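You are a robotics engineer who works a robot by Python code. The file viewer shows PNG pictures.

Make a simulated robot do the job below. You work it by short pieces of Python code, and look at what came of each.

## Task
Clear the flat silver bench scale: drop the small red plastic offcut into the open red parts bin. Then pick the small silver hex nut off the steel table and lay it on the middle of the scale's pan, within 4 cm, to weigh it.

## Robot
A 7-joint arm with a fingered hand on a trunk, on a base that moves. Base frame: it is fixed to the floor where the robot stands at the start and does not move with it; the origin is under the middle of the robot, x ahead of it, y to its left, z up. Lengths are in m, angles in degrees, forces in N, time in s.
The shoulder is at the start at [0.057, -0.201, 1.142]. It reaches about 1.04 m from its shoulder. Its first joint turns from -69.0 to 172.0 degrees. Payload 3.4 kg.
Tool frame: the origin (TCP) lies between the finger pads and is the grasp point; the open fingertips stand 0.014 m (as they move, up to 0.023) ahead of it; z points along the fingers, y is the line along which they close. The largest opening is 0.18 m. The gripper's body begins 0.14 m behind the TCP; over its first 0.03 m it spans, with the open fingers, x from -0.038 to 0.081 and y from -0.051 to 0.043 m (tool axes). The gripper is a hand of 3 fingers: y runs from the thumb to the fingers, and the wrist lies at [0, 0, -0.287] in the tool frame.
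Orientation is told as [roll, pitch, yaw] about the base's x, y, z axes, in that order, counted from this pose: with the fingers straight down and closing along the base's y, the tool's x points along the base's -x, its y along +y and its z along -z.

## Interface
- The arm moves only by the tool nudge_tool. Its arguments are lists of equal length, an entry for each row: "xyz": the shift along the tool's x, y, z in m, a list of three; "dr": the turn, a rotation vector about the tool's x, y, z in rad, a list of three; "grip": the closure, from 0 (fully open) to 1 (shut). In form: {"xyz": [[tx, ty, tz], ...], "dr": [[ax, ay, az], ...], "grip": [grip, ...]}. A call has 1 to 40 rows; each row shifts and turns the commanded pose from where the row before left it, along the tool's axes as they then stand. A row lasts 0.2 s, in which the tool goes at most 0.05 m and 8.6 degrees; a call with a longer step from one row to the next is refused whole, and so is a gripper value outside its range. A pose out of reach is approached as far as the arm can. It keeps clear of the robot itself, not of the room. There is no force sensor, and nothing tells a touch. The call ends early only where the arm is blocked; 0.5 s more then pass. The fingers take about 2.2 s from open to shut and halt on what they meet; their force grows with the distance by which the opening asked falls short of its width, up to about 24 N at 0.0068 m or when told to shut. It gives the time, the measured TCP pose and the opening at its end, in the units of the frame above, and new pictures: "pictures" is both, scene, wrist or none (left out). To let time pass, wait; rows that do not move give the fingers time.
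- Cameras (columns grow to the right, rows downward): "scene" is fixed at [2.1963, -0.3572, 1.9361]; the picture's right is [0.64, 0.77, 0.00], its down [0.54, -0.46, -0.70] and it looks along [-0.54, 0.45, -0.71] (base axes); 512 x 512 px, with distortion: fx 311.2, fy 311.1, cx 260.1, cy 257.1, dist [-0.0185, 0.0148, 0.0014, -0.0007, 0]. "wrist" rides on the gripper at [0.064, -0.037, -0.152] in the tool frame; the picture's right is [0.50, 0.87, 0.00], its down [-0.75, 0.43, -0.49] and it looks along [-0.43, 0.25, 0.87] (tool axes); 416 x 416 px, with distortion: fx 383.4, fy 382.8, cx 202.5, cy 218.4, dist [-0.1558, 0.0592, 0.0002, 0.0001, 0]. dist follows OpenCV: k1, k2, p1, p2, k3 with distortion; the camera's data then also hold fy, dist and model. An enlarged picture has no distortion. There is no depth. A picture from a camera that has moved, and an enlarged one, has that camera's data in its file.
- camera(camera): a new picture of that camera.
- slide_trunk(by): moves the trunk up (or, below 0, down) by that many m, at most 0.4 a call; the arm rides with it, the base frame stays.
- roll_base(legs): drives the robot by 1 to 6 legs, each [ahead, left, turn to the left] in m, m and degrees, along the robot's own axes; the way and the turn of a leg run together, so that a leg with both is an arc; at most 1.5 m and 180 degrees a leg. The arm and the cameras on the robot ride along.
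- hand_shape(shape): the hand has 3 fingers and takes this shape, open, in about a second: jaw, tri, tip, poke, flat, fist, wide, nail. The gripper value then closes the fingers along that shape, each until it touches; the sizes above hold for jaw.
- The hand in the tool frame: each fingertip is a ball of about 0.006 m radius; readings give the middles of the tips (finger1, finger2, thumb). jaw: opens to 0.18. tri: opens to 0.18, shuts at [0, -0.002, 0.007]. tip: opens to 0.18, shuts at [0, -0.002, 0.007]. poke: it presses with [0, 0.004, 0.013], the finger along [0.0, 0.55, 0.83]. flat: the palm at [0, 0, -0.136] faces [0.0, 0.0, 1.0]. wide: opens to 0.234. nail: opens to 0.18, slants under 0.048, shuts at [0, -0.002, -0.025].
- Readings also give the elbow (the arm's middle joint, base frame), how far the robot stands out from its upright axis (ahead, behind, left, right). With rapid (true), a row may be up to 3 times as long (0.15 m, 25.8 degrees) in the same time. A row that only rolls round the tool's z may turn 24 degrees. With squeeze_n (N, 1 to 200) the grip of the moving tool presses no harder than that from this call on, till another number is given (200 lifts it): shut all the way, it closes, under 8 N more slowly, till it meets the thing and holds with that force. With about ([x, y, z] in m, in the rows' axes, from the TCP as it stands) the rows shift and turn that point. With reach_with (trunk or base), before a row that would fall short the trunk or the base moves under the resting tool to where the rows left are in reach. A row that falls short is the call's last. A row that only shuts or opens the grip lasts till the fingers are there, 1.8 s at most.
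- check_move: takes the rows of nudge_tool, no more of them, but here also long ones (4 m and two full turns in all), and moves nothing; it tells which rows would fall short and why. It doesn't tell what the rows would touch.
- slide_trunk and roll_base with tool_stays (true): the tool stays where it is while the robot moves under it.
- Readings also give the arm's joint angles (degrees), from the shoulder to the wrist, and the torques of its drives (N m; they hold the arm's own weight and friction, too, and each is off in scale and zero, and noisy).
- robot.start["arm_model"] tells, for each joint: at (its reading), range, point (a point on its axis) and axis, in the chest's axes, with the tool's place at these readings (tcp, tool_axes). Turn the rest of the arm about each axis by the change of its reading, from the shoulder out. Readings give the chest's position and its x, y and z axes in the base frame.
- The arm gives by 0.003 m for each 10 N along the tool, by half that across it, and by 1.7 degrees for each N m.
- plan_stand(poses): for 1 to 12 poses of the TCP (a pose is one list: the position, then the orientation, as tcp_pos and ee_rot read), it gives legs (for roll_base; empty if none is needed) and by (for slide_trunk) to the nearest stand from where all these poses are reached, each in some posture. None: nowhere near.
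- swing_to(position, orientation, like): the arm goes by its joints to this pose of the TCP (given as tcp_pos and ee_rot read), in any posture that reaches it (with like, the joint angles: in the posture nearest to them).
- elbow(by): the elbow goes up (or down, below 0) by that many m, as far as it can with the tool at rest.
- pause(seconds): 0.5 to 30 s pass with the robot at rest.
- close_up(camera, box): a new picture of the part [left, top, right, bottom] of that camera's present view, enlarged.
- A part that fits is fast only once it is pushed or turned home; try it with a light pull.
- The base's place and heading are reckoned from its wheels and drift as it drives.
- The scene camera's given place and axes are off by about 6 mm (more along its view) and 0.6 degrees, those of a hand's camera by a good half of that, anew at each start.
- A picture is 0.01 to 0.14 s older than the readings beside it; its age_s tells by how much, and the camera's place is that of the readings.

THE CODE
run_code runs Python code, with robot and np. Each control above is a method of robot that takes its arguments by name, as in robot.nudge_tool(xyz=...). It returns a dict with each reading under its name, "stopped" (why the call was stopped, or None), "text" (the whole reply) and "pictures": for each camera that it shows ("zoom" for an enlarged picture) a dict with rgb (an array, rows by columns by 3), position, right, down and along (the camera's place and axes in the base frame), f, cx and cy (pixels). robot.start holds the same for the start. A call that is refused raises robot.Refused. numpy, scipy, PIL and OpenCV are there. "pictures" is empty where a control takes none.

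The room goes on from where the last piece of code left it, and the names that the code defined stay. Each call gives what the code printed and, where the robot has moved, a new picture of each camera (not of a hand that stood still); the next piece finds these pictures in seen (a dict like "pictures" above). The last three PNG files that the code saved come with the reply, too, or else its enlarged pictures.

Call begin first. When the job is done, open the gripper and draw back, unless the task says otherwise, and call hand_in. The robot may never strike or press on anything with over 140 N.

Request:
begin()

```text
The code runs in /workdir/runs/start0.
clock: 0.0
tcp_pos: [0.3885, -0.2163, 1.0156]
ee_rot: [0.0, 0.0, 0.0]
finger_gap: 0.1797
shape: jaw
fingertips: [[0.0827, 0.0481, 0.0063], [-0.0834, 0.0477, 0.0075], [0.0004, -0.0962, 0.0069]]
joint angles: [94.2, 58.4, -58.8, 120.8, -76.0, 115.4, 155.1]
joint torques: [14.89, 0.41, 4.61, -2.83, 0.57, -0.07, -0.22]
elbow: [0.2846, -0.5112, 1.1468]
trunk travel left (down, up): [-0.25, 0.292]
robot x, y, heading: [0.0001, 0.0021, 0.1]
stands out: [0.501, 0.255, 0.235, 0.601]
chest position: [0.0408, -0.0053, 1.143]
chest axes: [[0.9919, 0.0006, -0.1267], [0.0, 1.0, 0.0048], [0.1267, -0.0047, 0.9919]]
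at 0 s; pictures: scene, wrist
```

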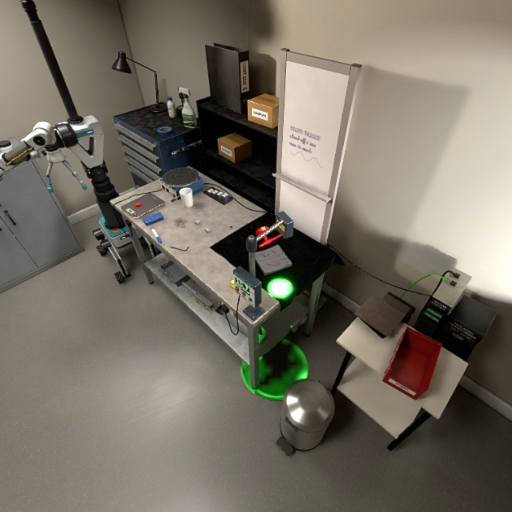

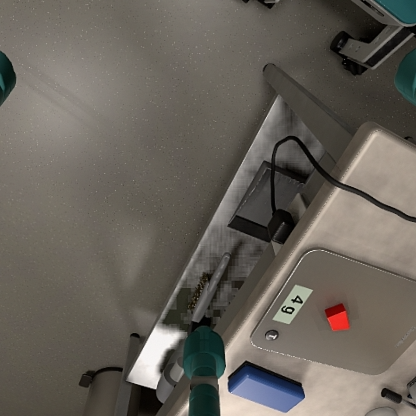

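```python
print(robot.start.keys())
print(robot.start['arm_model'])
for k,v in robot.start['pictures'].items():
    print(k,{a:b for a,b in v.items() if a!='rgb'})
r=robot.close_up(camera='scene',box=[100,150,260,310])
r=robot.close_up(camera='scene',box=[320,270,500,450])
r=robot.close_up(camera='scene',box=[0,80,200,280])
print(r['text'])
```

```text
dict_keys(['stopped', 'text', 'clock', 'tcp_pos', 'ee_rot', 'finger_gap', 'shape', 'fingertips', 'joint angles', 'joint torques', 'elbow', 'trunk travel left (down, up)', 'robot x, y, heading', 'stands out', 'chest position', 'chest axes', 'pictures', 'arm_model'])
{'at': [94.18, 58.4, -58.81, 120.83, -75.97, 115.36, 155.1], 'range': [[-66.0, 170.0], [-23.0, 147.0], [-147.0, 147.0], [2.0, 144.0], [-164.0, 164.0], [-115.0, 115.0], [-172.0, 172.0]], 'point': [[0.0163, -0.1206, 0.0008], [0.0163, -0.1955, 0.0012], [0.0765, -0.2939, 0.0063], [0.2392, -0.5089, 0.0363], [0.3016, -0.4314, 0.1], [0.3199, -0.2045, 0.2047], [0.327, -0.205, 0.1501]], 'axis': [[-0.0006, -1.0, 0.0047], [0.0759, -0.0048, -0.9971], [0.5219, -0.8519, 0.0438], [-0.505, -0.2672, 0.8208], [0.3229, 0.8234, 0.4667], [-0.899, 0.4209, -0.1207], [0.129, -0.0088, -0.9916]], 'slides': [False, False, False, False, False, False, False], 'tcp': [0.3569, -0.2071, -0.0801], 'tool_axes': [[-0.9916, 0.0, -0.129], [0.0011, 1.0, -0.0088], [0.129, -0.0088, -0.9916]]}
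scene {'position': array([ 2.1963, -0.3572,  1.9361]), 'right': array([0.6432, 0.7657, 0.    ]), 'down': array([ 0.5449, -0.4577, -0.7026]), 'along': array([-0.538 ,  0.4519, -0.7116]), 'f': 311.2, 'cx': 260.1, 'cy': 257.1, 'fy': 311.1, 'dist': array([-0.0185,  0.0148,  0.0014, -0.0007,  0.    ]), 'model': 'radial', 'age_s': 0.038}
wrist {'position': array([ 0.3238, -0.254 ,  1.1665]), 'right': array([-0.5004,  0.8658,  0.0024]), 'down': array([0.7545, 0.4347, 0.4918]), 'along': array([ 0.4247,  0.2479, -0.8707]), 'f': 383.4, 'cx': 202.5, 'cy': 218.4, 'fy': 382.8, 'dist': array([-1.558e-01,  5.920e-02,  2.000e-04,  1.000e-04,  0.000e+00]), 'model': 'radial', 'age_s': 0.039}
2.54 times; it has an f, cx and cy of its own
at 0 s; pictures: 002_zoom.png, 003_zoom.png, 004_zoom.png
```

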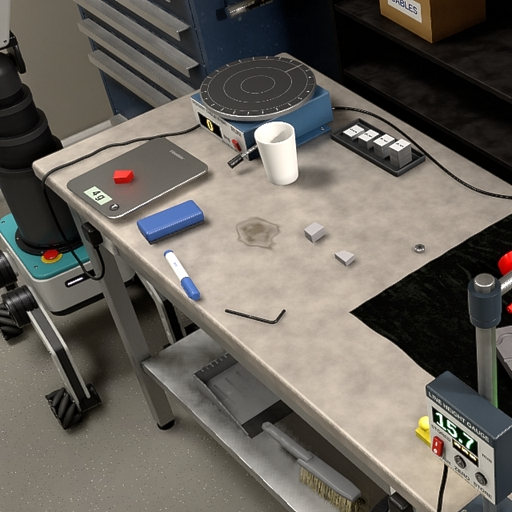

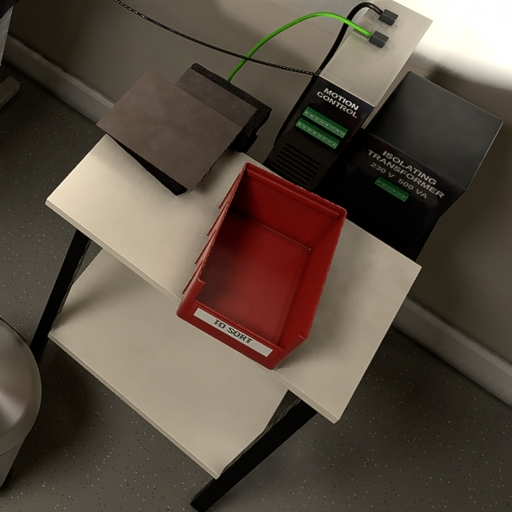

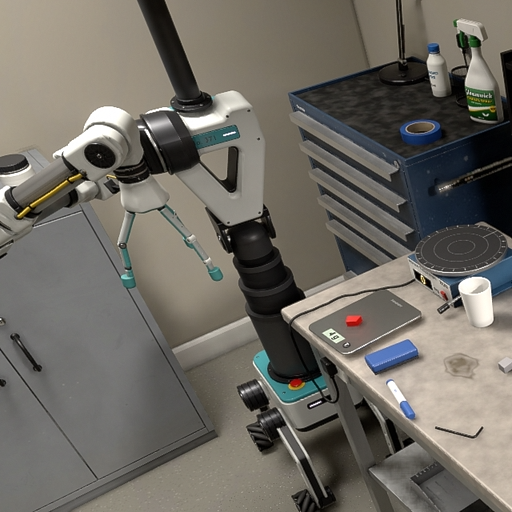

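```python
import cv2
from scipy.spatial.transform import Rotation as Rot
from PIL import Image
np.set_printoptions(precision=4,suppress=True)
def ray(c,u,v):
    fx=c['f'];fy=c.get('fy',fx)
    if c.get('dist') is not None and np.any(np.array(c['dist'])!=0):
        K=np.array([[fx,0,c['cx']],[0,fy,c['cy']],[0,0,1]])
        p=cv2.undistortPointsIter(np.array([[[u,v]]],float),K,np.array(c['dist'],float),None,None,(3,100,1e-9))[0,0]
    else: p=[(u-c['cx'])/fx,(v-c['cy'])/fy]
    d=np.array(c['along'])+p[0]*np.array(c['right'])+p[1]*np.array(c['down'])
    return np.array(c['position']),d/np.linalg.norm(d)
def onz(c,u,v,z):
    o,d=ray(c,u,v); return o+d*(z-o[2])/d[2]
def tri(*obs):
    A=np.zeros((3,3));b=np.zeros(3);R=[ray(*x) for x in obs]
    for o,d in R:
        M=np.eye(3)-np.outer(d,d);A+=M;b+=M@o
    p=np.linalg.solve(A,b)
    return p,[round(float(np.linalg.norm(np.cross(p-o,d))),4) for o,d in R]
def proj(c,P):
    q=np.array(P)-c['position'];x=np.array([q@c['right'],q@c['down'],q@c['along']])
    K=np.array([[c['f'],0,c['cx']],[0,c.get('fy',c['f']),c['cy']],[0,0,1]])
    dist=np.array(c['dist'],float) if c.get('dist') is not None else np.zeros(5)
    return cv2.projectPoints(x.reshape(1,3),np.zeros(3),np.zeros(3),K,dist)[0].ravel()
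S0=robot.start['pictures']['scene'];W0=robot.start['pictures']['wrist']
z1=robot.close_up(camera='scene',box=[115,180,200,265])['pictures']['zoom']
z2=robot.close_up(camera='scene',box=[185,190,270,275])['pictures']['zoom']
z3=robot.close_up(camera='wrist',box=[240,230,416,406])['pictures']['zoom']
print({a:b for a,b in z1.items() if a!='rgb'})
print(tri((S0,138.5,205.3),(W0,337,317)))
```

```text
{'position': array([ 2.1963, -0.3572,  1.9361]), 'right': array([0.6432, 0.7657, 0.    ]), 'down': array([ 0.5449, -0.4577, -0.7026]), 'along': array([-0.538 ,  0.4519, -0.7116]), 'f': 1861.5, 'cx': 871.3, 'cy': 464.2, 'age_s': 0.038}
(array([0.5357, 0.0715, 0.8144]), [0.0027, 0.0027])
at 0 s; pictures: 005_zoom.png, 006_zoom.png, 007_zoom.png
```

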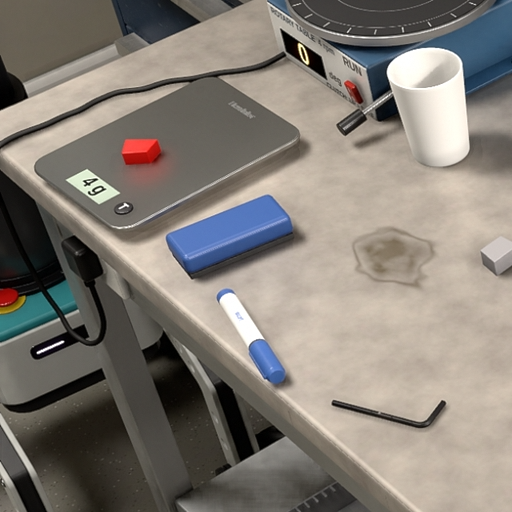

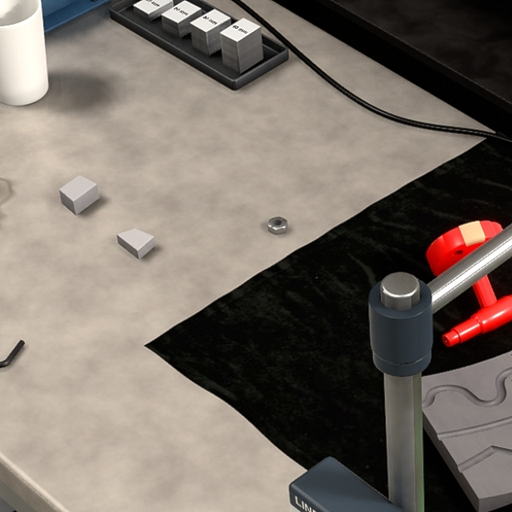

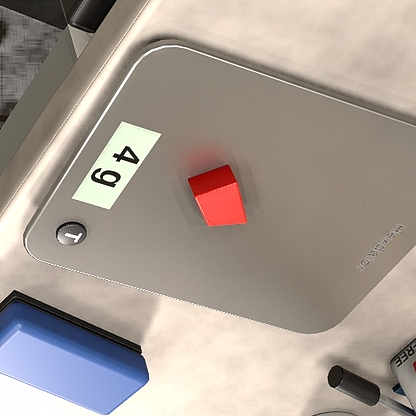

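```python
print('T button',tri((z1,123,208),(z3,71,235)))
print('offcut',tri((z1,141,146),(z3,221,203)))
print('disp',tri((z1,66,179),(z3,122,122)), tri((z1,119,191),(z3,112,214)),tri((z1,98,203),(z3,71,198)),tri((z1,86,168),(z3,162,134)))
print('crank',tri((z1,343,128),(z3,337,376)))
for n,(u,v) in dict(nut=(277,224),cube1=(80,194),cube2=(136,243),mat=(145,346),mat2=(492,136)).items(): print(n,onz(z2,u,v,0.79))
for n,(u,v) in dict(c1=(110,201),c2=(188,166),c3=(252,324),c4=(337,251)).items(): print(n,onz(S0,u,v,0.79))
for n,(u,v) in dict(leg=(255,388),leg2=(308,333),trash=(303,440),ped=(285,447),green=(275,368),cartleg=(390,447),cartleg2=(333,394),cab=(83,250),cab2=(0,292),wall1=(330,295),wall2=(512,420),wall3=(70,222),wall4=(95,211),tleg=(151,284)).items(): print(n,onz(S0,u,v,0.0))
for z in (0.5,0.6,0.7,0.8):
  print(z,[onz(S0,u,v,z) for u,v in [(336,341),(438,419),(468,363),(412,362)]])
```

```text
T button (array([0.6058, 0.0184, 0.8121]), [0.0029, 0.0029])
offcut (array([0.535 , 0.0722, 0.8212]), [0.0036, 0.0036])
disp (array([ 0.5219, -0.0051,  0.81  ]), [0.0036, 0.0036]) (array([0.5784, 0.0274, 0.8134]), [0.0021, 0.0021]) (array([0.5818, 0.0024, 0.8113]), [0.0037, 0.0037]) (array([0.5174, 0.0184, 0.8103]), [0.003, 0.003])
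crank (array([0.6247, 0.2508, 0.8127]), [0.0015, 0.0015])
nut [1.0379 0.3981 0.79  ]
cube1 [0.8787 0.2787 0.79  ]
cube2 [0.975 0.28  0.79 ]
mat [1.0985 0.2085 0.79  ]
mat2 [1.0659 0.6445 0.79  ]
c1 [ 0.3362 -0.0347  0.79  ]
c2 [0.2734 0.5698 0.79  ]
c3 [1.615 0.086 0.79 ]
c4 [1.5564 0.7112 0.79  ]
leg [1.5834 0.1168 0.    ]
leg2 [1.5257 0.6473 0.    ]
trash [1.9766 0.1386 0.    ]
ped [1.9372 0.0388 0.    ]
green [1.5671 0.2975 0.    ]
cartleg [2.3077 0.4786 0.    ]
cartleg2 [1.9185 0.4581 0.    ]
cab [-0.3603 -0.2865  0.    ]
cab2 [-0.2952 -0.9489  0.    ]
wall1 [1.4023 1.023  0.    ]
wall2 [2.6819 1.139  0.    ]
wall3 [-0.8523 -0.2517  0.    ]
wall4 [-0.8725  0.0018  0.    ]
tleg [0.3997 0.0028 0.    ]
0.5 [array([1.824 , 0.4642, 0.5   ]), array([2.3513, 0.5125, 0.5   ]), array([2.3179, 0.8658, 0.5   ]), array([2.1385, 0.6606, 0.5   ])]
0.6 [array([1.8499, 0.407 , 0.6   ]), array([2.3405, 0.452 , 0.6   ]), array([2.3094, 0.7806, 0.6   ]), array([2.1425, 0.5897, 0.6   ])]
0.7 [array([1.8758, 0.3498, 0.7   ]), array([2.3297, 0.3914, 0.7   ]), array([2.3009, 0.6954, 0.7   ]), array([2.1466, 0.5188, 0.7   ])]
0.8 [array([1.9017, 0.2926, 0.8   ]), array([2.3189, 0.3308, 0.8   ]), array([2.2925, 0.6103, 0.8   ]), array([2.1506, 0.448 , 0.8   ])]
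at 0 s; pictures: none, as the robot has not moved
```

```python
R0=np.diag([-1.,1,-1])
def Rm(e): return Rot.from_euler('xyz',e,degrees=True).as_matrix()@R0
st=dict(robot.start); G=[0.0]
def upd(r,show=True):
    global st
    st=r
    if show: print({k:r.get(k) for k in ['stopped','clock','tcp_pos','ee_rot','finger_gap','fingertips','joint angles','elbow','robot x, y, heading','trunk travel left (down, up)']})
    return r
def rows(p,e,step=0.03,astep=6,p0=None,e0=None):
    p0=np.array(st['tcp_pos'] if p0 is None else p0);Ra=Rm(st['ee_rot'] if e0 is None else e0);Rb=Rm(e)
    rv=Rot.from_matrix(Ra.T@Rb).as_rotvec();dp=np.array(p)-p0
    n=max(1,int(np.ceil(max(np.linalg.norm(dp)/step,np.degrees(np.linalg.norm(rv))/astep))))
    X=[];D=[]
    for i in range(n):
        Ri=Ra@Rot.from_rotvec(rv*i/n).as_matrix()
        X.append((Ri.T@dp/n).tolist());D.append((rv/n).tolist())
    return X,D
def chk(p,e,**k):
    X,D=rows(p,e,**k);r=robot.check_move(xyz=X,dr=D,grip=[G[0]]*len(X));print(r['text']);return r
def go(p,e,step=0.03,astep=6,g=None,pictures=None,show=True,**kw):
    if g is not None:G[0]=g
    X,D=rows(p,e,step,astep)
    if pictures: kw['pictures']=pictures
    return upd(robot.nudge_tool(xyz=X,dr=D,grip=[G[0]]*len(X),**kw),show)
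def grip(g,n=1,**kw):
    G[0]=g
    return upd(robot.nudge_tool(xyz=[[0,0,0]]*n,dr=[[0,0,0]]*n,grip=[g]*n,**kw))
for yaw in (0,30,60,90,-30):
    print(yaw);chk([0.535,0.072,1.0],[0,0,yaw]);
    chk([0.535,0.072,0.82],[0,0,yaw])
```

```text
0
every row is in reach
fingertips at the last pose, as now bent (base frame): [[0.45, 0.121, 0.994], [0.616, 0.121, 0.994], [0.533, -0.023, 0.994]]
every row is in reach
fingertips at the last pose, as now bent (base frame): [[0.451, 0.121, 0.814], [0.617, 0.121, 0.814], [0.534, -0.023, 0.814]]
30
every row is in reach
fingertips at the last pose, as now bent (base frame): [[0.437, 0.073, 0.994], [0.581, 0.156, 0.994], [0.581, -0.011, 0.994]]
every row is in reach
fingertips at the last pose, as now bent (base frame): [[0.437, 0.073, 0.814], [0.581, 0.156, 0.814], [0.581, -0.01, 0.814]]
60
every row is in reach
fingertips at the last pose, as now bent (base frame): [[0.45, 0.025, 0.994], [0.533, 0.168, 0.994], [0.616, 0.025, 0.994]]
every row is in reach
fingertips at the last pose, as now bent (base frame): [[0.45, 0.025, 0.814], [0.533, 0.169, 0.814], [0.616, 0.025, 0.814]]
90
every row is in reach
fingertips at the last pose, as now bent (base frame): [[0.485, -0.01, 0.994], [0.485, 0.156, 0.994], [0.629, 0.073, 0.994]]
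every row is in reach
fingertips at the last pose, as now bent (base frame): [[0.485, -0.01, 0.814], [0.485, 0.156, 0.814], [0.629, 0.073, 0.814]]
-30
every row is in reach
fingertips at the last pose, as now bent (base frame): [[0.485, 0.156, 0.994], [0.629, 0.073, 0.994], [0.485, -0.01, 0.994]]
every row is in reach
fingertips at the last pose, as now bent (base frame): [[0.486, 0.156, 0.814], [0.629, 0.072, 0.814], [0.485, -0.011, 0.814]]
at 0 s; pictures: scene, wrist
```

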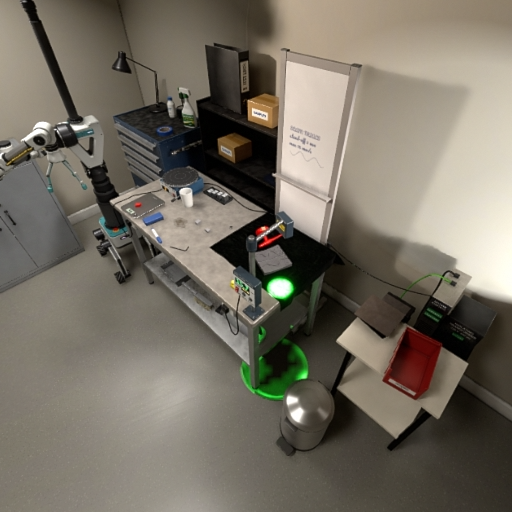

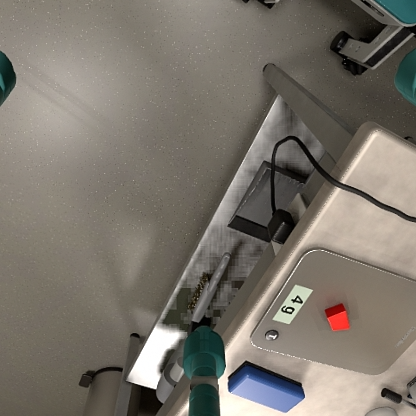

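```python
r=go([0.50,0.06,0.98],[0,0,0],pictures='both')
W1=r['pictures']['wrist']
print(proj(W1,[0.535,0.072,0.82]))
```

```text
{'stopped': None, 'clock': 3.5, 'tcp_pos': [0.4957, 0.0604, 0.9809], 'ee_rot': [0.1, 0.1, 0.0], 'finger_gap': 0.1797, 'fingertips': [[0.0827, 0.0481, 0.0063], [-0.0834, 0.0477, 0.0075], [0.0004, -0.0962, 0.0069]], 'joint angles': [113.7, 17.3, -89.8, 90.0, -75.0, 94.8, 163.3], 'elbow': [0.4254, -0.2833, 1.2303], 'robot x, y, heading': [0.0001, 0.0021, 0.1], 'trunk travel left (down, up)': [-0.25, 0.292]}
[190.0205 156.4944]
at 4 s; pictures: scene, wrist
```

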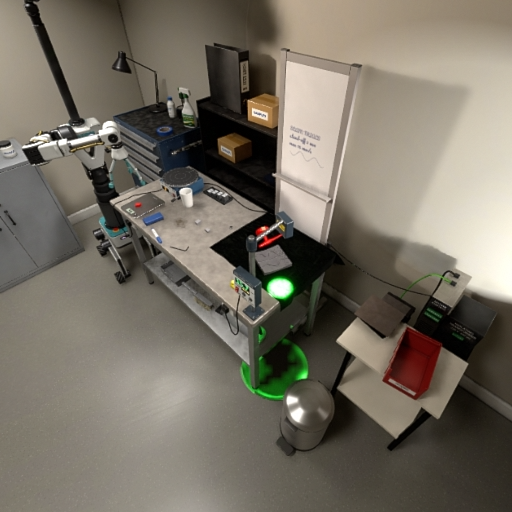

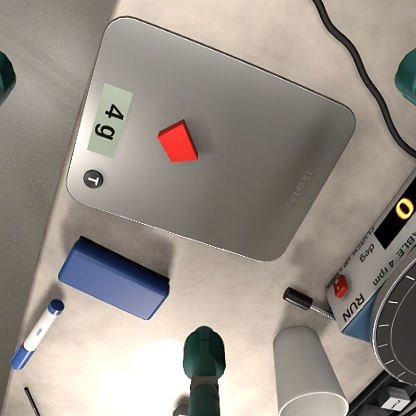

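```python
a1=robot.close_up(camera='wrist',box=[140,100,220,180])['pictures']['zoom']
a2=robot.close_up(camera='wrist',box=[50,0,370,320])['pictures']['zoom']
r=go([0.63,0.09,0.98],[0,0,0],pictures='wrist')
W2=r['pictures']['wrist']
u,v=proj(W2,[0.535,0.066,0.82]);print(u,v)
u=max(u,40);v=max(v,40)
a3=robot.close_up(camera='wrist',box=[int(u-40),int(v-40),int(u+40),int(v+40)])['pictures']['zoom']
```

```text
{'stopped': None, 'clock': 5.0, 'tcp_pos': [0.6298, 0.0905, 0.9798], 'ee_rot': [0.0, 0.3, 0.0], 'finger_gap': 0.1797, 'fingertips': [[0.0827, 0.0481, 0.0063], [-0.0834, 0.0477, 0.0075], [0.0004, -0.0962, 0.0069]], 'joint angles': [110.6, 5.4, -92.6, 56.5, -78.1, 96.2, 141.5], 'elbow': [0.4331, -0.2042, 1.2268], 'robot x, y, heading': [0.0002, 0.0021, 0.1], 'trunk travel left (down, up)': [-0.247, 0.296]}
238.58317819948155 -16.89913924539269
at 5 s; pictures: scene, wrist, 021_zoom.png, 022_zoom.png, 024_zoom.png
```

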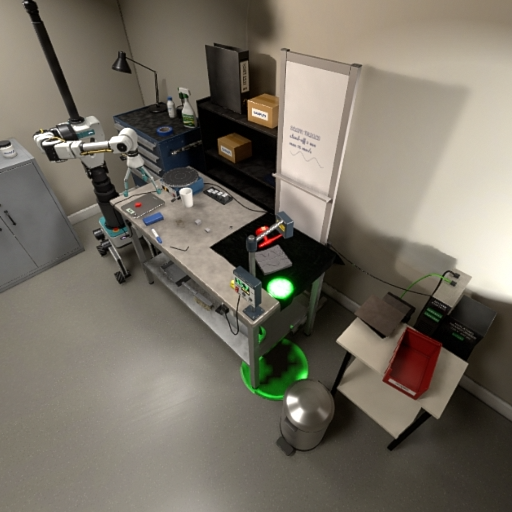

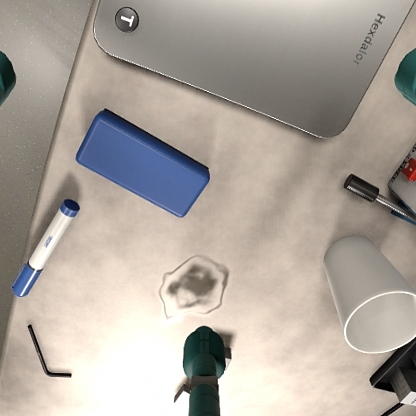

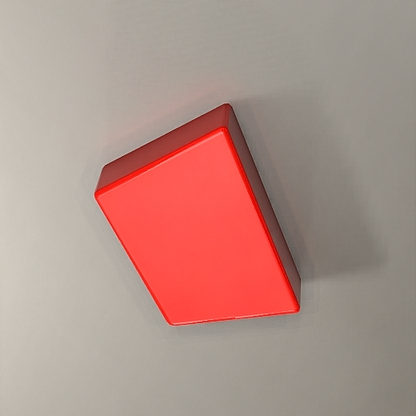

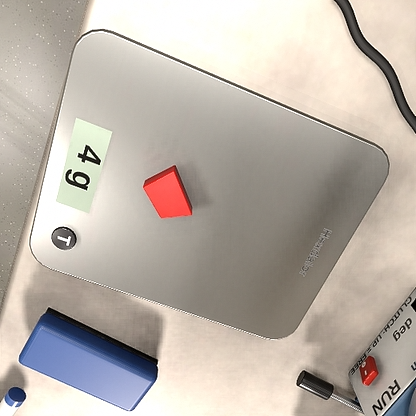

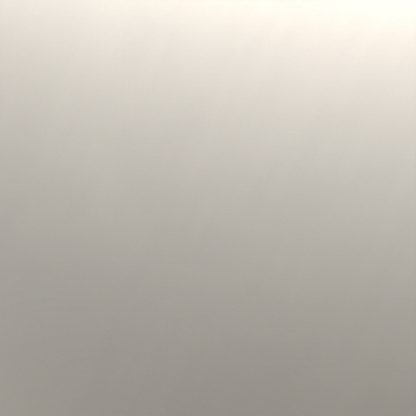

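```python
C=[]
for p,q in zip([(95,194),(226,127),(299,311),(169,324)],[(197,199),(237,182),(247,224.5),(208,226)]):
    t=tri((a1,*p),(z3,*q));print(t);C.append(t[0])
C=np.array(C);print(C.mean(0))
print('bottom',tri((a1,228,103),(z3,229,164)),tri((a1,103,166),(z3,188,180)))
print('T',tri((a2,64,239),(z3,71,235),(W2,127,19)),tri((a2,64,239),(W2,127,19)),tri((a2,64,239),(z3,71,235)))
print('disp',tri((a2,76,118),(z3,122,122)),tri((a2,113,128),(z3,162,134)),tri((a2,95,213),(z3,112,214)),tri((a2,56,203),(z3,71,198)))
for i in range(4):
    d=C[(i+1)%4]-C[i];print(np.linalg.norm(d[:2]),np.degrees(np.arctan2(d[1],d[0])))
```

```text
(array([0.528 , 0.0387, 0.8378]), [0.0005, 0.0005])
(array([0.5091, 0.0516, 0.8354]), [0.0005, 0.0005])
(array([0.5293, 0.0757, 0.8371]), [0.0008, 0.0008])
(array([0.542 , 0.0589, 0.8358]), [0.0006, 0.0006])
[0.5271 0.0562 0.8365]
bottom (array([0.5089, 0.0513, 0.8219]), [0.0002, 0.0002]) (array([0.5283, 0.0385, 0.8229]), [0.0008, 0.0008])
T (array([0.5966, 0.0073, 0.8219]), [0.0008, 0.0006, 0.0003]) (array([0.5968, 0.0073, 0.8203]), [0.0004, 0.0004]) (array([0.5967, 0.0075, 0.8217]), [0.0007, 0.0007])
disp (array([ 0.5144, -0.0175,  0.8217]), [0.0005, 0.0005]) (array([0.5087, 0.0053, 0.8231]), [0.0013, 0.0013]) (array([0.5691, 0.0183, 0.8216]), [0.0025, 0.0025]) (array([ 0.5747, -0.0077,  0.8194]), [0.0004, 0.0004])
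0.022762100286282096 145.75075713142328
0.03141466841228879 50.1812721293284
0.02105097787480391 -52.926055017427515
0.024526291369379623 -124.78471880709809
at 5 s; pictures: none, as the robot has not moved
```

```python
r=go([0.527,0.056,0.96],[0,0,52.7])
for sh in ('jaw','tip','nail'):
    r=robot.hand_shape(shape=sh);upd(r,False);print(sh,r['finger_gap'],r['fingertips'])
    for g in (0.6,0.75,0.82,0.88,0.94):
        G[0]=g
        r=robot.nudge_tool(xyz=[[0,0,0]],dr=[[0,0,0]],grip=[g]);upd(r,False)
        print(sh,g,r['finger_gap'],r['fingertips'],r['tcp_pos'])
```

```text
{'stopped': None, 'clock': 7.3, 'tcp_pos': [0.5297, 0.0559, 0.9583], 'ee_rot': [-0.4, -0.2, 52.6], 'finger_gap': 0.1797, 'fingertips': [[0.0827, 0.0481, 0.0063], [-0.0834, 0.0477, 0.0075], [0.0004, -0.0962, 0.0069]], 'joint angles': [108.7, 17.0, -89.3, 85.4, -80.2, 94.8, 106.3], 'elbow': [0.4294, -0.2803, 1.2155], 'robot x, y, heading': [0.0001, 0.0021, 0.1], 'trunk travel left (down, up)': [-0.247, 0.296]}
jaw 0.1797 [[0.0827, 0.0481, 0.0063], [-0.0834, 0.0477, 0.0075], [0.0004, -0.0962, 0.0069]]
jaw 0.6 0.0711 [[0.0354, 0.0209, 0.0074], [-0.0354, 0.0211, 0.0068], [0.0003, -0.042, 0.0085]] [0.5297, 0.0559, 0.9583]
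jaw 0.75 0.0445 [[0.0257, 0.0142, 0.0072], [-0.0252, 0.0152, 0.0072], [-0.0004, -0.0289, 0.008]] [0.5297, 0.056, 0.9583]
jaw 0.82 0.0326 [[0.0192, 0.011, 0.0073], [-0.0194, 0.0109, 0.0066], [0.0004, -0.0235, 0.0061]] [0.5297, 0.056, 0.9583]
jaw 0.88 0.0226 [[0.0139, 0.0084, 0.0064], [-0.014, 0.0082, 0.0076], [0.0, -0.0171, 0.0068]] [0.5297, 0.056, 0.9583]
jaw 0.94 0.0103 [[0.0098, 0.0066, 0.0086], [-0.01, 0.0053, 0.0075], [-0.0007, -0.0121, 0.0072]] [0.5297, 0.056, 0.9583]
tip 0.1794 [[0.0836, 0.0486, 0.0069], [-0.0832, 0.048, 0.0068], [0.0004, -0.0964, 0.0064]]
tip 0.6 0.0717 [[0.0378, 0.0205, 0.0069], [-0.0374, 0.0217, 0.0063], [-0.0002, -0.0416, 0.0077]] [0.5297, 0.056, 0.9583]
tip 0.75 0.0442 [[0.0251, 0.0138, 0.0066], [-0.0249, 0.014, 0.0076], [-0.0003, -0.0289, 0.0072]] [0.5297, 0.056, 0.9583]
tip 0.82 0.0307 [[0.0161, 0.0092, 0.0063], [-0.0164, 0.0093, 0.006], [0.0004, -0.0202, 0.0057]] [0.5297, 0.056, 0.9583]
tip 0.88 0.0204 [[0.0136, 0.0073, 0.0068], [-0.0146, 0.0078, 0.0072], [0.0, -0.0176, 0.006]] [0.5297, 0.056, 0.9583]
tip 0.94 0.0086 [[0.0067, 0.0031, 0.0062], [-0.0061, 0.0039, 0.0061], [-0.0004, -0.0075, 0.0059]] [0.5297, 0.056, 0.9583]
nail 0.1801 [[0.0832, 0.0475, 0.0078], [-0.0833, 0.0484, 0.0074], [0.0007, -0.0954, 0.0078]]
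nail 0.6 0.0719 [[0.0366, 0.0212, 0.0065], [-0.0359, 0.0217, 0.007], [0.0003, -0.0417, 0.0072]] [0.5297, 0.056, 0.9583]
nail 0.75 0.0436 [[0.0254, 0.0136, -0.024], [-0.0244, 0.0135, -0.024], [-0.0001, -0.0296, -0.0236]] [0.5297, 0.056, 0.9583]
nail 0.82 0.0318 [[0.0186, 0.0107, -0.0259], [-0.0197, 0.0114, -0.0252], [-0.0004, -0.0216, -0.0251]] [0.5297, 0.056, 0.9583]
nail 0.88 0.021 [[0.0139, 0.0085, -0.026], [-0.0136, 0.008, -0.0251], [-0.0001, -0.0166, -0.0255]] [0.5297, 0.056, 0.9583]
nail 0.94 0.0109 [[0.0096, 0.0063, -0.025], [-0.01, 0.0064, -0.0252], [-0.0003, -0.0109, -0.0252]] [0.5297, 0.056, 0.9583]
at 29 s; pictures: scene, wrist
```

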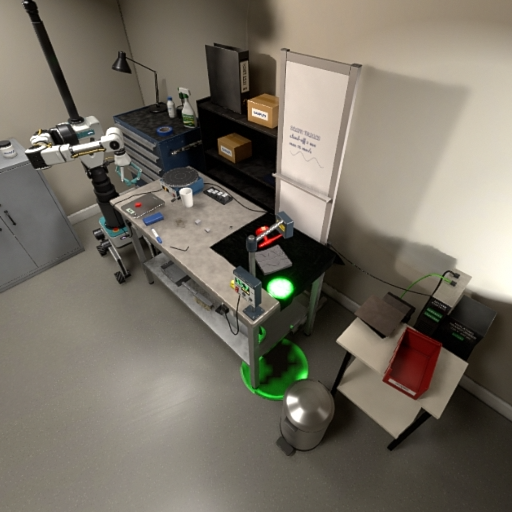

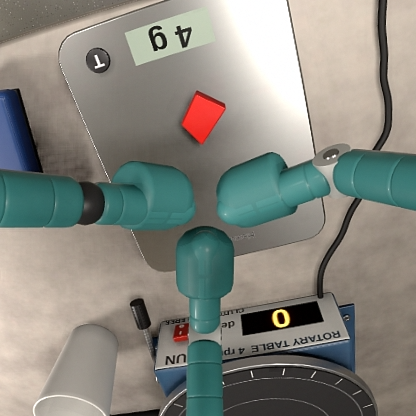

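```python
r=robot.hand_shape(shape='jaw');upd(r,False);G[0]=0
r=grip(0.68)
a4=robot.close_up(camera='wrist',box=[165,80,245,160])['pictures']['zoom']
def redmask(c):
    im=c['rgb'].astype(int);return (im[...,0]>im[...,1]+70)&(im[...,0]>im[...,2]+70)
# grasp search
P=C[:,:2];cen=P.mean(0)
N=[];Dd=[]
for i in range(4):
    d=P[(i+1)%4]-P[i];d/=np.linalg.norm(d);n=np.array([d[1],-d[0]])
    if n@(P[i]-cen)<0:n=-n
    N.append(n);Dd.append(d)
import itertools
for faces in itertools.permutations(range(4),3):
  best=None
  for th in range(0,120):
    U=[np.array([np.cos(np.radians(th+120*k)),np.sin(np.radians(th+120*k))]) for k in range(3)]
    A=np.array([[*N[f],N[f]@u] for f,u in zip(faces,U)]);b=np.array([N[f]@P[f]+0.006 for f in faces])
    dev=max(np.degrees(np.arccos(N[f]@u)) for f,u in zip(faces,U))
    if dev>45: continue
    x=np.linalg.solve(A,b);m=[]
    for f,u in zip(faces,U):
        s=(x[:2]+x[2]*u-P[f])@Dd[f];L=np.linalg.norm(P[(f+1)%4]-P[f]);m.append(min(s,L-s))
    if best is None or min(m)>best[0]:best=(min(m),th,dev,x,np.array(m))
  if best: print(faces,best)
```

```text
{'stopped': None, 'clock': 32.4, 'tcp_pos': [0.5297, 0.056, 0.9583], 'ee_rot': [-0.4, -0.1, 52.5], 'finger_gap': 0.0554, 'fingertips': [[0.0294, 0.0172, 0.0074], [-0.0287, 0.0169, 0.006], [0.0006, -0.0346, 0.0069]], 'joint angles': [108.7, 16.9, -89.3, 85.3, -80.1, 94.9, 106.3], 'elbow': [0.429, -0.2801, 1.2145], 'robot x, y, heading': [0.0001, 0.0021, 0.1], 'trunk travel left (down, up)': [-0.247, 0.296]}
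(1, 0, 2) (np.float64(-0.009189484488531612), 119, np.float64(38.07394498257249), array([0.5308, 0.0556, 0.0215]), array([ 0.0067,  0.0059, -0.0092]))
(1, 0, 3) (np.float64(0.006038616125538074), 103, np.float64(37.1812721293284), array([0.5251, 0.0561, 0.0192]), array([0.0061, 0.0064, 0.006 ]))
(2, 0, 3) (np.float64(-0.01558853386682971), 79, np.float64(41.92605501742751), array([0.5193, 0.0644, 0.0279]), array([-0.0156, -0.0155,  0.0114]))
(2, 1, 0) (np.float64(-0.0023828913773700257), 22, np.float64(26.24924286857671), array([0.5292, 0.0529, 0.0205]), array([-0.0024,  0.0132, -0.0021]))
(2, 1, 3) (np.float64(0.004489302381031923), 55, np.float64(34.81872787067161), array([0.5272, 0.0571, 0.0198]), array([0.0074, 0.0045, 0.0047]))
(3, 1, 0) (np.float64(0.000722413241781154), 0, np.float64(34.784718807098095), array([0.5274, 0.0549, 0.0191]), array([0.0007, 0.0106, 0.0081]))
at 32 s; pictures: scene, wrist, 048_zoom.png
```

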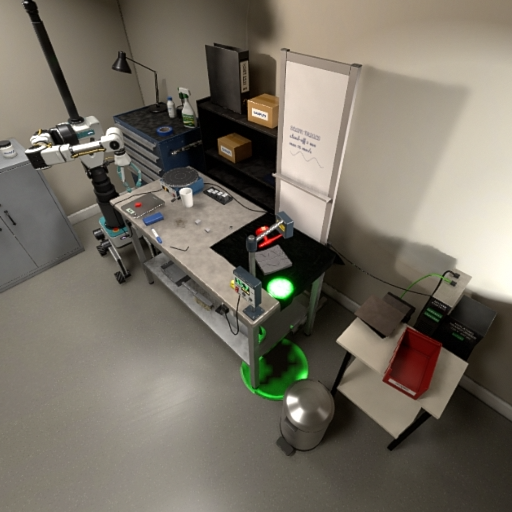

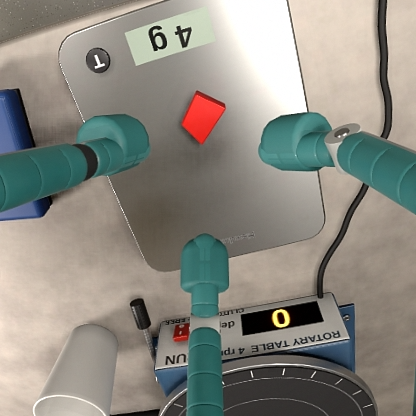

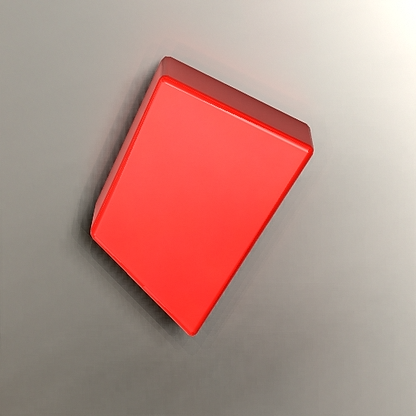

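```python
for p,q,s in zip([(95,194),(226,127),(299,311),(169,324)],[(197,199),(237,182),(247,224.5),(208,226)],[(163,76),(313,151),(193,336),(91,234)]):
    print(tri((a1,*p),(z3,*q),(a4,*s)),onz(a4,*s,0.8365))
r=go([0.526,0.056,0.875],[0,0,79],step=0.02,pictures='wrist')
a5=robot.close_up(camera='wrist',box=[130,90,280,240])['pictures']['zoom']
```

```text
(array([0.5304, 0.0384, 0.8353]), [0.0022, 0.0021, 0.0037]) [0.5332 0.0357 0.8365]
(array([0.5112, 0.0515, 0.833 ]), [0.0019, 0.0018, 0.0032]) [0.5137 0.0485 0.8365]
(array([0.5316, 0.0759, 0.8343]), [0.0022, 0.0018, 0.0032]) [0.5339 0.073  0.8365]
(array([0.5443, 0.0589, 0.8333]), [0.002, 0.0018, 0.0031]) [0.5465 0.0562 0.8365]
{'stopped': None, 'clock': 33.9, 'tcp_pos': [0.5238, 0.0555, 0.8769], 'ee_rot': [-0.2, -0.1, 79.2], 'finger_gap': 0.0567, 'fingertips': [[0.0304, 0.0187, 0.007], [-0.0302, 0.017, 0.0073], [0.0003, -0.0352, 0.0076]], 'joint angles': [101.7, 17.7, -91.8, 88.3, -86.1, 89.6, 81.3], 'elbow': [0.4357, -0.2873, 1.1681], 'robot x, y, heading': [0.0001, 0.0021, 0.1], 'trunk travel left (down, up)': [-0.247, 0.296]}
at 34 s; pictures: scene, wrist, 051_zoom.png
```

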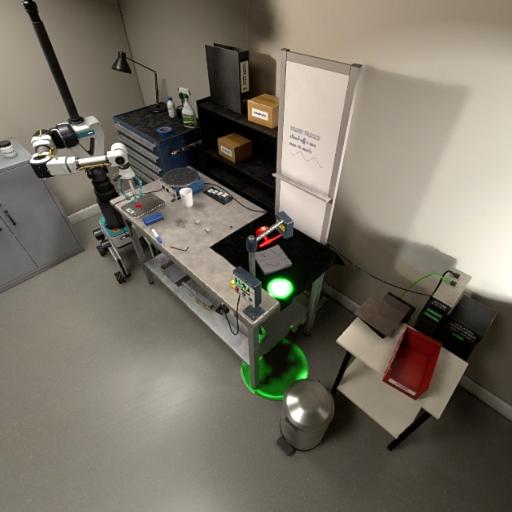

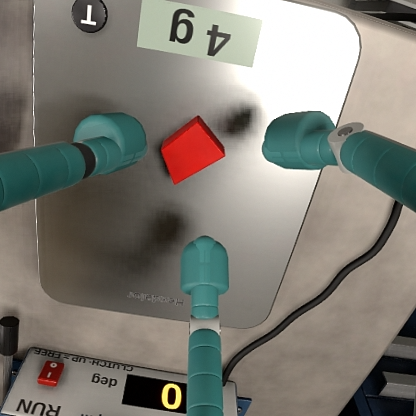

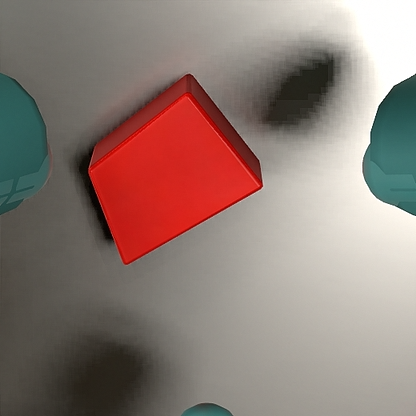

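```python
from scipy.optimize import least_squares
def corr(c,x):
    M=np.array([c['right'],c['down'],c['along']]).T
    M2=M@Rot.from_rotvec(x[3:6]).as_matrix()
    d=dict(c);d['position']=np.array(c['position'])+M@x[:3];d['right'],d['down'],d['along']=M2.T
    return d
W4=None
OBS=[]
for k,(p,q,s,t) in enumerate(zip([(95,194),(226,127),(299,311),(169,324)],[(197,199),(237,182),(247,224.5),(208,226)],[(163,76),(313,151),(193,336),(91,234)],[(189,92),(262,185),(126,264),(89,172)])):
    OBS.append([(a1,*p),(z3,*q),(a4,*s),(a5,*t)])
W5=r['pictures']['wrist']
W4=corr(a4,np.zeros(6));W4.update({k:W5[k] for k in ('f','fy','cx','cy','dist')})
OBS.append([(a2,64,239),(z3,71,235),(W2,127,19),(W4,98,60.5),(W5,89,14)])
OBS.append([(a2,113,128),(z3,162,134),(W4,216,42),(W5,256,67)])
OBS.append([(a2,95,213),(z3,112,214),(W4,135.5,66),(W5,137,47)])
def fit(OBS,extra=None):
    P0=np.array([tri(*o)[0] for o in OBS])
    def res(x):
        out=list(x[:3]/0.0035)+list(x[3:6]/np.radians(0.35))
        for i,o in enumerate(OBS):
            Pp=x[6+3*i:9+3*i]
            for c,u,v in o:
                oo,d=ray(corr(c,x),u,v);out+=list(np.cross(Pp-oo,d)/0.0007)
        if extra: out+=extra(x)
        return np.array(out)
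    s=least_squares(res,np.r_[np.zeros(6),P0.ravel()],x_scale=0.001)
    cov=np.linalg.inv(s.jac.T@s.jac)
    print('cal',s.x[:3],np.degrees(s.x[3:6]),'cost',s.cost,len(s.fun));print(np.sqrt(np.diag(cov))[:9])
    return s.x[:6],s.x[6:].reshape(-1,3)
CAL,PP=fit(OBS);print(PP,PP[:4].mean(0))
Rt=Rm(st['ee_rot'])
for f in st['fingertips']:
    Pw=np.array(st['tcp_pos'])+Rt@np.array(f);print(proj(a5,Pw),proj(corr(a5,CAL),Pw), 0.006*a5['f']/((Pw-a5['position'])@a5['along']))
```

```text
cal [-0.0023  0.0076  0.003 ] [ 0.2789  0.3966 -0.0014] cost 34.490793136529376 93
[0.0011 0.0019 0.0031 0.0032 0.0036 0.0023 0.0005 0.0006 0.0038]
[[0.5337 0.0423 0.838 ]
 [0.5144 0.0551 0.8363]
 [0.5345 0.0792 0.8378]
 [0.5471 0.0628 0.8366]
 [0.6021 0.011  0.822 ]
 [0.5147 0.0092 0.8232]
 [0.5745 0.0203 0.8226]] [0.5325 0.0599 0.8372]
[407.3119 184.4255] [417.7967 138.1038] 37.607955947085976
[207.5642 451.2931] [212.9168 415.7604] 32.57829589093201
[ 20.3397 178.793 ] [ 24.1787 131.7678] 37.617471612202806
at 34 s; pictures: none, as the robot has not moved
```

```python
a6=robot.close_up(camera='wrist',box=[100,90,320,310])['pictures']['zoom']
im=cv2.resize(a6['rgb'],None,fx=2.4,fy=2.4,interpolation=cv2.INTER_CUBIC)
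im=np.clip((im/255.)**0.7*255,0,255).astype(np.uint8).copy()
for f in st['fingertips']:
    Pw=np.array(st['tcp_pos'])+Rt@np.array(f);p=proj(a6,Pw);rad=0.006*a6['f']/((Pw-a6['position'])@a6['along'])
    q=(p+0.5)*2.4-0.5
    cv2.circle(im,(int(q[0]),int(q[1])),int(rad*2.4),(255,255,0),1);print(p,rad)
Image.fromarray(im).save('ov.png')
```

```text
[333.1409 126.8189] 25.478810678712428
[197.8149 307.6176] 22.071293489282233
[ 70.9732 123.003 ] 25.48525739520866
at 34 s; pictures: ov.png
```

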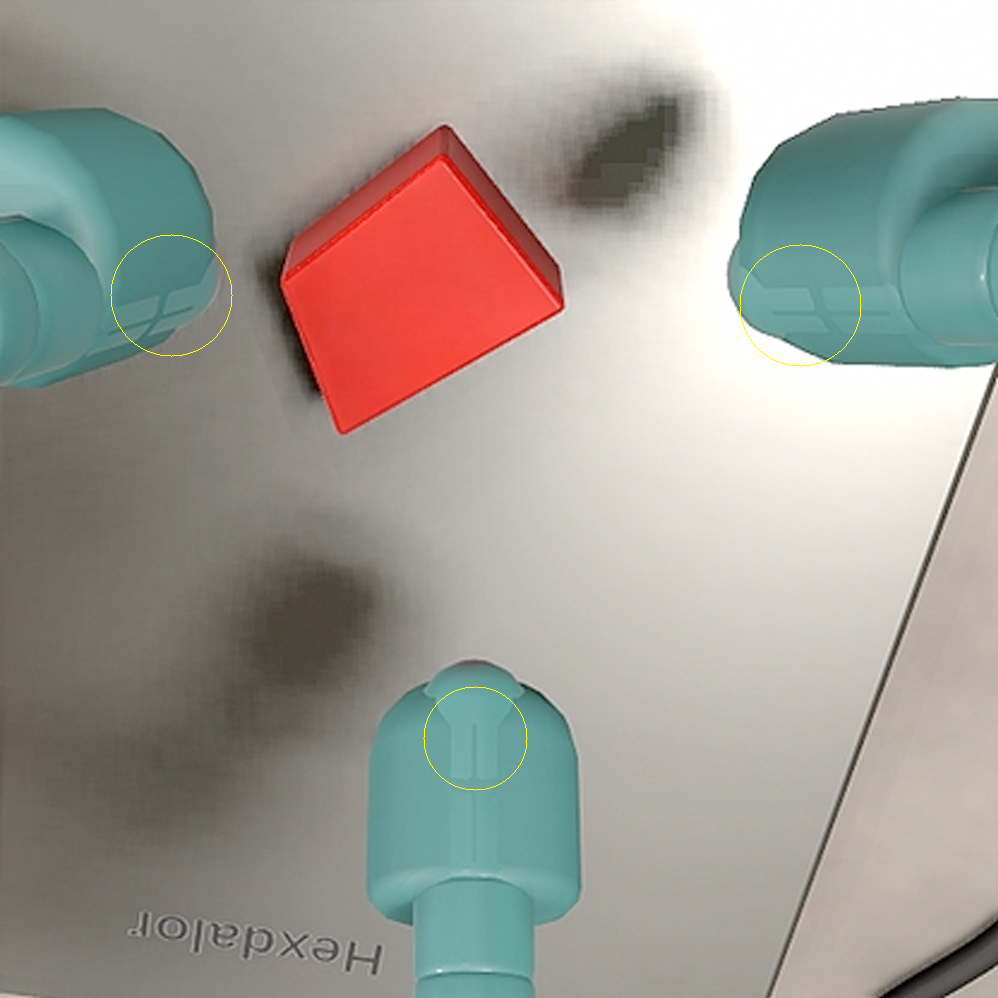

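```python
TIPS=[(a6,np.array(st['tcp_pos'])+Rt@np.array(f),(np.array(q)+0.5)/2.4-0.5) for f,q in zip(st['fingertips'],[(790,275),(474,713),(160,268)])]
def fit2(OBS,sig=0.0012):
    P0=np.array([tri(*o)[0] for o in OBS]);n=len(OBS)
    keys=sorted({tuple(np.round(c['position'],3)) for o in OBS for c,_,_ in o})
    def res(x):
        out=list(x[:3]/0.0035)+list(x[3:6]/np.radians(0.35))
        E=x[6+3*n:].reshape(-1,3);out+=list(E.ravel()/sig)
        for i,o in enumerate(OBS):
            Pp=x[6+3*i:9+3*i]
            for c,u,v in o:
                oo,d=ray(corr(c,x),u,v);oo=oo+E[keys.index(tuple(np.round(c['position'],3)))];out+=list(np.cross(Pp-oo,d)/0.0005)
        for c,Pw,q in TIPS:
            oo,d=ray(corr(c,x),*q);out+=list(np.cross(Pw-oo,d)/0.0006)
        return np.array(out)
    s=least_squares(res,np.r_[np.zeros(6),P0.ravel(),np.zeros(3*len(keys))],x_scale=0.001)
    cov=np.linalg.inv(s.jac.T@s.jac)
    print('cal',s.x[:3],np.degrees(s.x[3:6]),'cost',s.cost,len(s.fun));print(np.sqrt(np.diag(cov))[:9])
    for k,e in zip(keys,s.x[6+3*n:].reshape(-1,3)):print(np.array(k),e)
    return s.x[:6],s.x[6:6+3*n].reshape(-1,3)
CAL,PP=fit2(OBS);print(PP,PP[:4].mean(0))
Q=np.array([onz(corr(a5,CAL),*t,PP[:4,2].mean()) for t in [(189,92),(262,185),(126,264),(89,172)]]);print(Q,Q.mean(0))
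```

```text
cal [0.0018 0.0023 0.0017] [-0.1911 -0.3712 -0.147 ] cost 40.37134834147568 117
[0.0008 0.0008 0.0014 0.0039 0.004  0.0038 0.0008 0.0009 0.0021]
[ 0.324 -0.254  1.166] [-0.0002 -0.     -0.0004]
[0.431 0.024 1.131] [ 0.0015 -0.0012  0.001 ]
[ 0.52  -0.017  1.11 ] [-0.0012  0.0002 -0.0001]
[ 0.55  -0.014  1.028] [-0.0005  0.0016 -0.0006]
[0.567 0.053 1.13 ] [ 0.0004 -0.0006  0.0001]
[[0.5326 0.0396 0.8372]
 [0.5135 0.0525 0.835 ]
 [0.5336 0.0766 0.8367]
 [0.5462 0.06   0.8359]
 [0.6005 0.0081 0.8228]
 [0.5137 0.0066 0.8222]
 [0.5734 0.0174 0.8227]] [0.5315 0.0572 0.8362]
[[0.5333 0.0383 0.8362]
 [0.5142 0.0508 0.8362]
 [0.5341 0.0755 0.8362]
 [0.5465 0.0593 0.8362]] [0.532  0.056  0.8362]
at 34 s; pictures: none, as the robot has not moved
```

```python
r=go([0.5305,0.0567,0.853],[0,0,79],step=0.012)
r=go([0.5305,0.0567,0.838],[0,0,79],step=0.008,pictures='wrist')
a7=robot.close_up(camera='wrist',box=[100,90,320,310])['pictures']['zoom']
robot.close_up(camera='scene',box=[100,160,185,245]);
```

```text
{'stopped': None, 'clock': 35.2, 'tcp_pos': [0.5335, 0.056, 0.8511], 'ee_rot': [0.0, 0.0, 79.1], 'finger_gap': 0.0567, 'fingertips': [[0.0304, 0.0187, 0.007], [-0.0302, 0.017, 0.0073], [0.0003, -0.0352, 0.0076]], 'joint angles': [99.8, 17.3, -92.9, 86.7, -87.8, 87.9, 80.2], 'elbow': [0.4383, -0.2861, 1.1566], 'robot x, y, heading': [0.0001, 0.0021, 0.1], 'trunk travel left (down, up)': [-0.247, 0.296]}
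{'stopped': None, 'clock': 36.8, 'tcp_pos': [0.5303, 0.0566, 0.8386], 'ee_rot': [0.0, -0.1, 79.1], 'finger_gap': 0.0567, 'fingertips': [[0.0304, 0.0187, 0.007], [-0.0302, 0.017, 0.0073], [0.0003, -0.0352, 0.0076]], 'joint angles': [98.8, 17.3, -93.5, 87.2, -88.8, 87.0, 80.7], 'elbow': [0.4347, -0.2858, 1.1459], 'robot x, y, heading': [0.0001, 0.0021, 0.1], 'trunk travel left (down, up)': [-0.247, 0.296]}
at 37 s; pictures: scene, wrist, 056_zoom.png, 057_zoom.png
```

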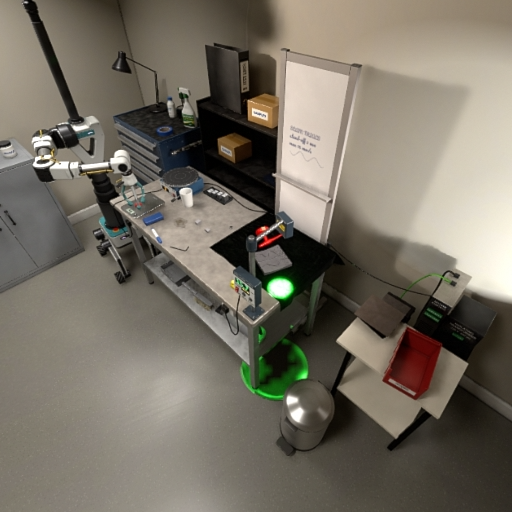

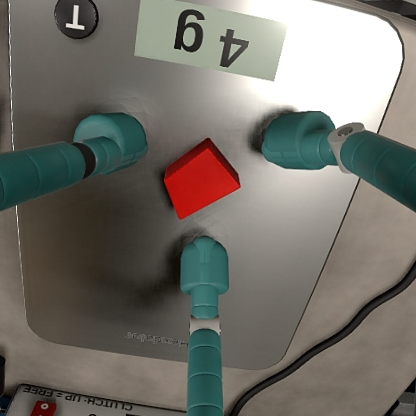

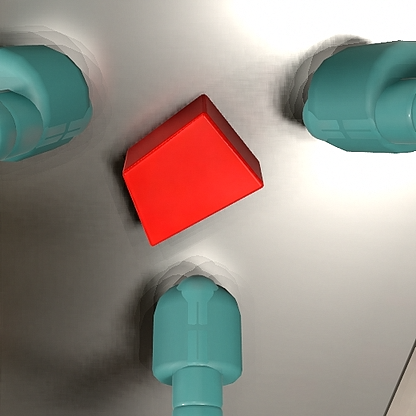

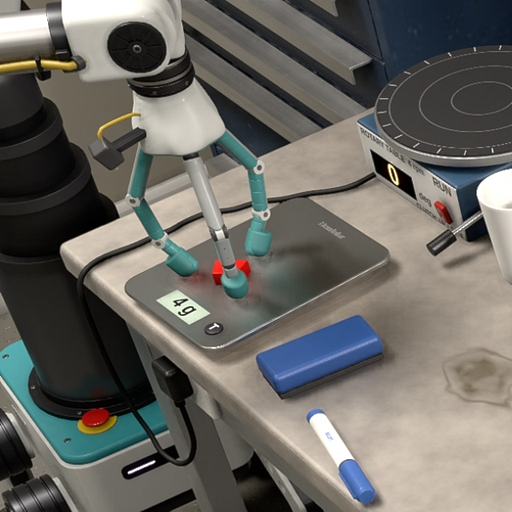

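```python
r=grip(0.8)
r=grip(1.0,squeeze_n=8,pictures='wrist')
a7=robot.close_up(camera='wrist',box=[100,90,320,310])['pictures']['zoom']
robot.close_up(camera='scene',box=[100,160,185,245]);
```

```text
{'stopped': None, 'clock': 38.1, 'tcp_pos': [0.5303, 0.0566, 0.8386], 'ee_rot': [0.0, 0.0, 79.1], 'finger_gap': 0.0348, 'fingertips': [[0.0207, 0.012, 0.0079], [-0.0212, 0.0121, 0.0076], [-0.0002, -0.0249, 0.007]], 'joint angles': [98.8, 17.3, -93.5, 87.2, -88.8, 87.0, 80.7], 'elbow': [0.4347, -0.2858, 1.1459], 'robot x, y, heading': [0.0001, 0.0021, 0.1], 'trunk travel left (down, up)': [-0.247, 0.296]}
{'stopped': None, 'clock': 39.3, 'tcp_pos': [0.5303, 0.0566, 0.8386], 'ee_rot': [0.0, 0.0, 79.1], 'finger_gap': 0.0226, 'fingertips': [[0.0133, 0.0086, 0.007], [-0.0147, 0.009, 0.0065], [0.0005, -0.017, 0.007]], 'joint angles': [98.8, 17.3, -93.5, 87.2, -88.8, 87.0, 80.7], 'elbow': [0.4347, -0.2858, 1.1459], 'robot x, y, heading': [0.0001, 0.0021, 0.1], 'trunk travel left (down, up)': [-0.247, 0.296]}
at 39 s; pictures: scene, wrist, 061_zoom.png, 062_zoom.png
```

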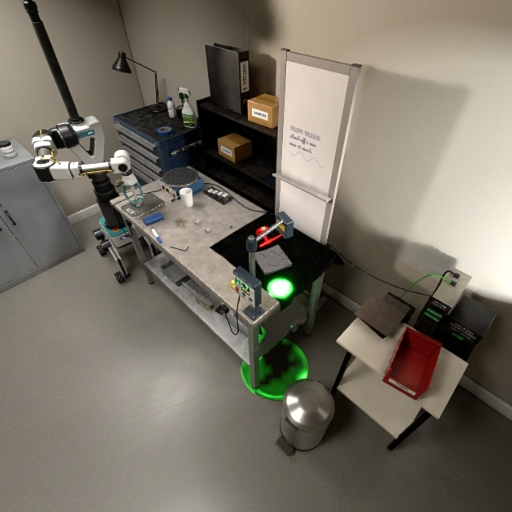

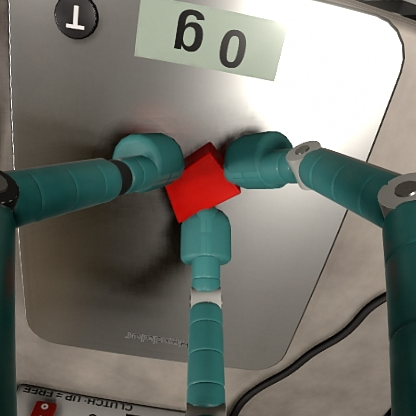

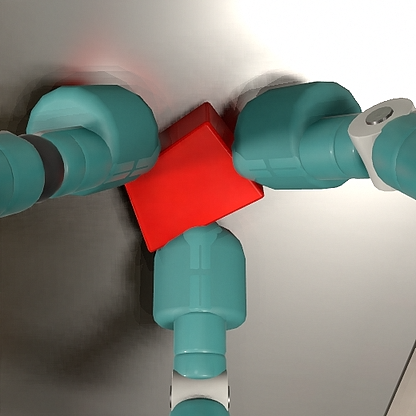

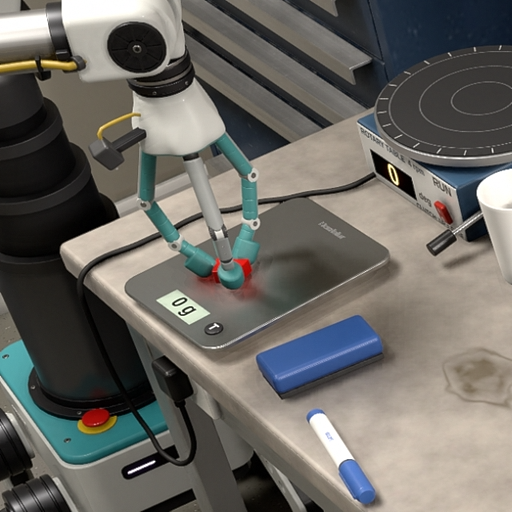

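```python
r=go([0.5305,0.0567,0.87],[0,0,79],step=0.008)
r=upd(robot.pause(seconds=2))
r=go([0.5305,0.0567,0.95],[0,0,79],step=0.02,pictures='wrist')
a8=robot.close_up(camera='wrist',box=[100,90,320,310])['pictures']['zoom']
robot.close_up(camera='scene',box=[60,190,160,290]);
print(st['stands out'])
```

```text
{'stopped': None, 'clock': 40.7, 'tcp_pos': [0.5313, 0.057, 0.8704], 'ee_rot': [-0.1, -0.1, 79.1], 'finger_gap': 0.0229, 'fingertips': [[0.0133, 0.0086, 0.007], [-0.0147, 0.009, 0.0065], [0.0, -0.0183, 0.0069]], 'joint angles': [101.1, 17.3, -91.8, 87.0, -86.7, 89.4, 80.5], 'elbow': [0.4348, -0.2841, 1.1648], 'robot x, y, heading': [0.0001, 0.0021, 0.1], 'trunk travel left (down, up)': [-0.247, 0.296]}
{'stopped': None, 'clock': 42.7, 'tcp_pos': [0.5312, 0.0569, 0.8703], 'ee_rot': [0.0, -0.1, 79.1], 'finger_gap': 0.0229, 'fingertips': [[0.0133, 0.0086, 0.007], [-0.0141, 0.0077, 0.0067], [0.0, -0.0183, 0.0069]], 'joint angles': [101.1, 17.3, -91.8, 87.0, -86.7, 89.5, 80.5], 'elbow': [0.4348, -0.2841, 1.1648], 'robot x, y, heading': [0.0001, 0.0021, 0.1], 'trunk travel left (down, up)': [-0.247, 0.296]}
{'stopped': None, 'clock': 43.9, 'tcp_pos': [0.5307, 0.0585, 0.9504], 'ee_rot': [0.2, 0.2, 78.7], 'finger_gap': 0.0235, 'fingertips': [[0.0133, 0.0086, 0.007], [-0.0141, 0.0077, 0.0067], [0.0, -0.0183, 0.0069]], 'joint angles': [107.0, 16.6, -88.8, 84.7, -81.1, 95.0, 79.9], 'elbow': [0.4296, -0.2781, 1.2047], 'robot x, y, heading': [0.0001, 0.0021, 0.1], 'trunk travel left (down, up)': [-0.247, 0.296]}
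[0.641, 0.255, 0.235, 0.351]
at 44 s; pictures: scene, wrist, 067_zoom.png, 068_zoom.png
```

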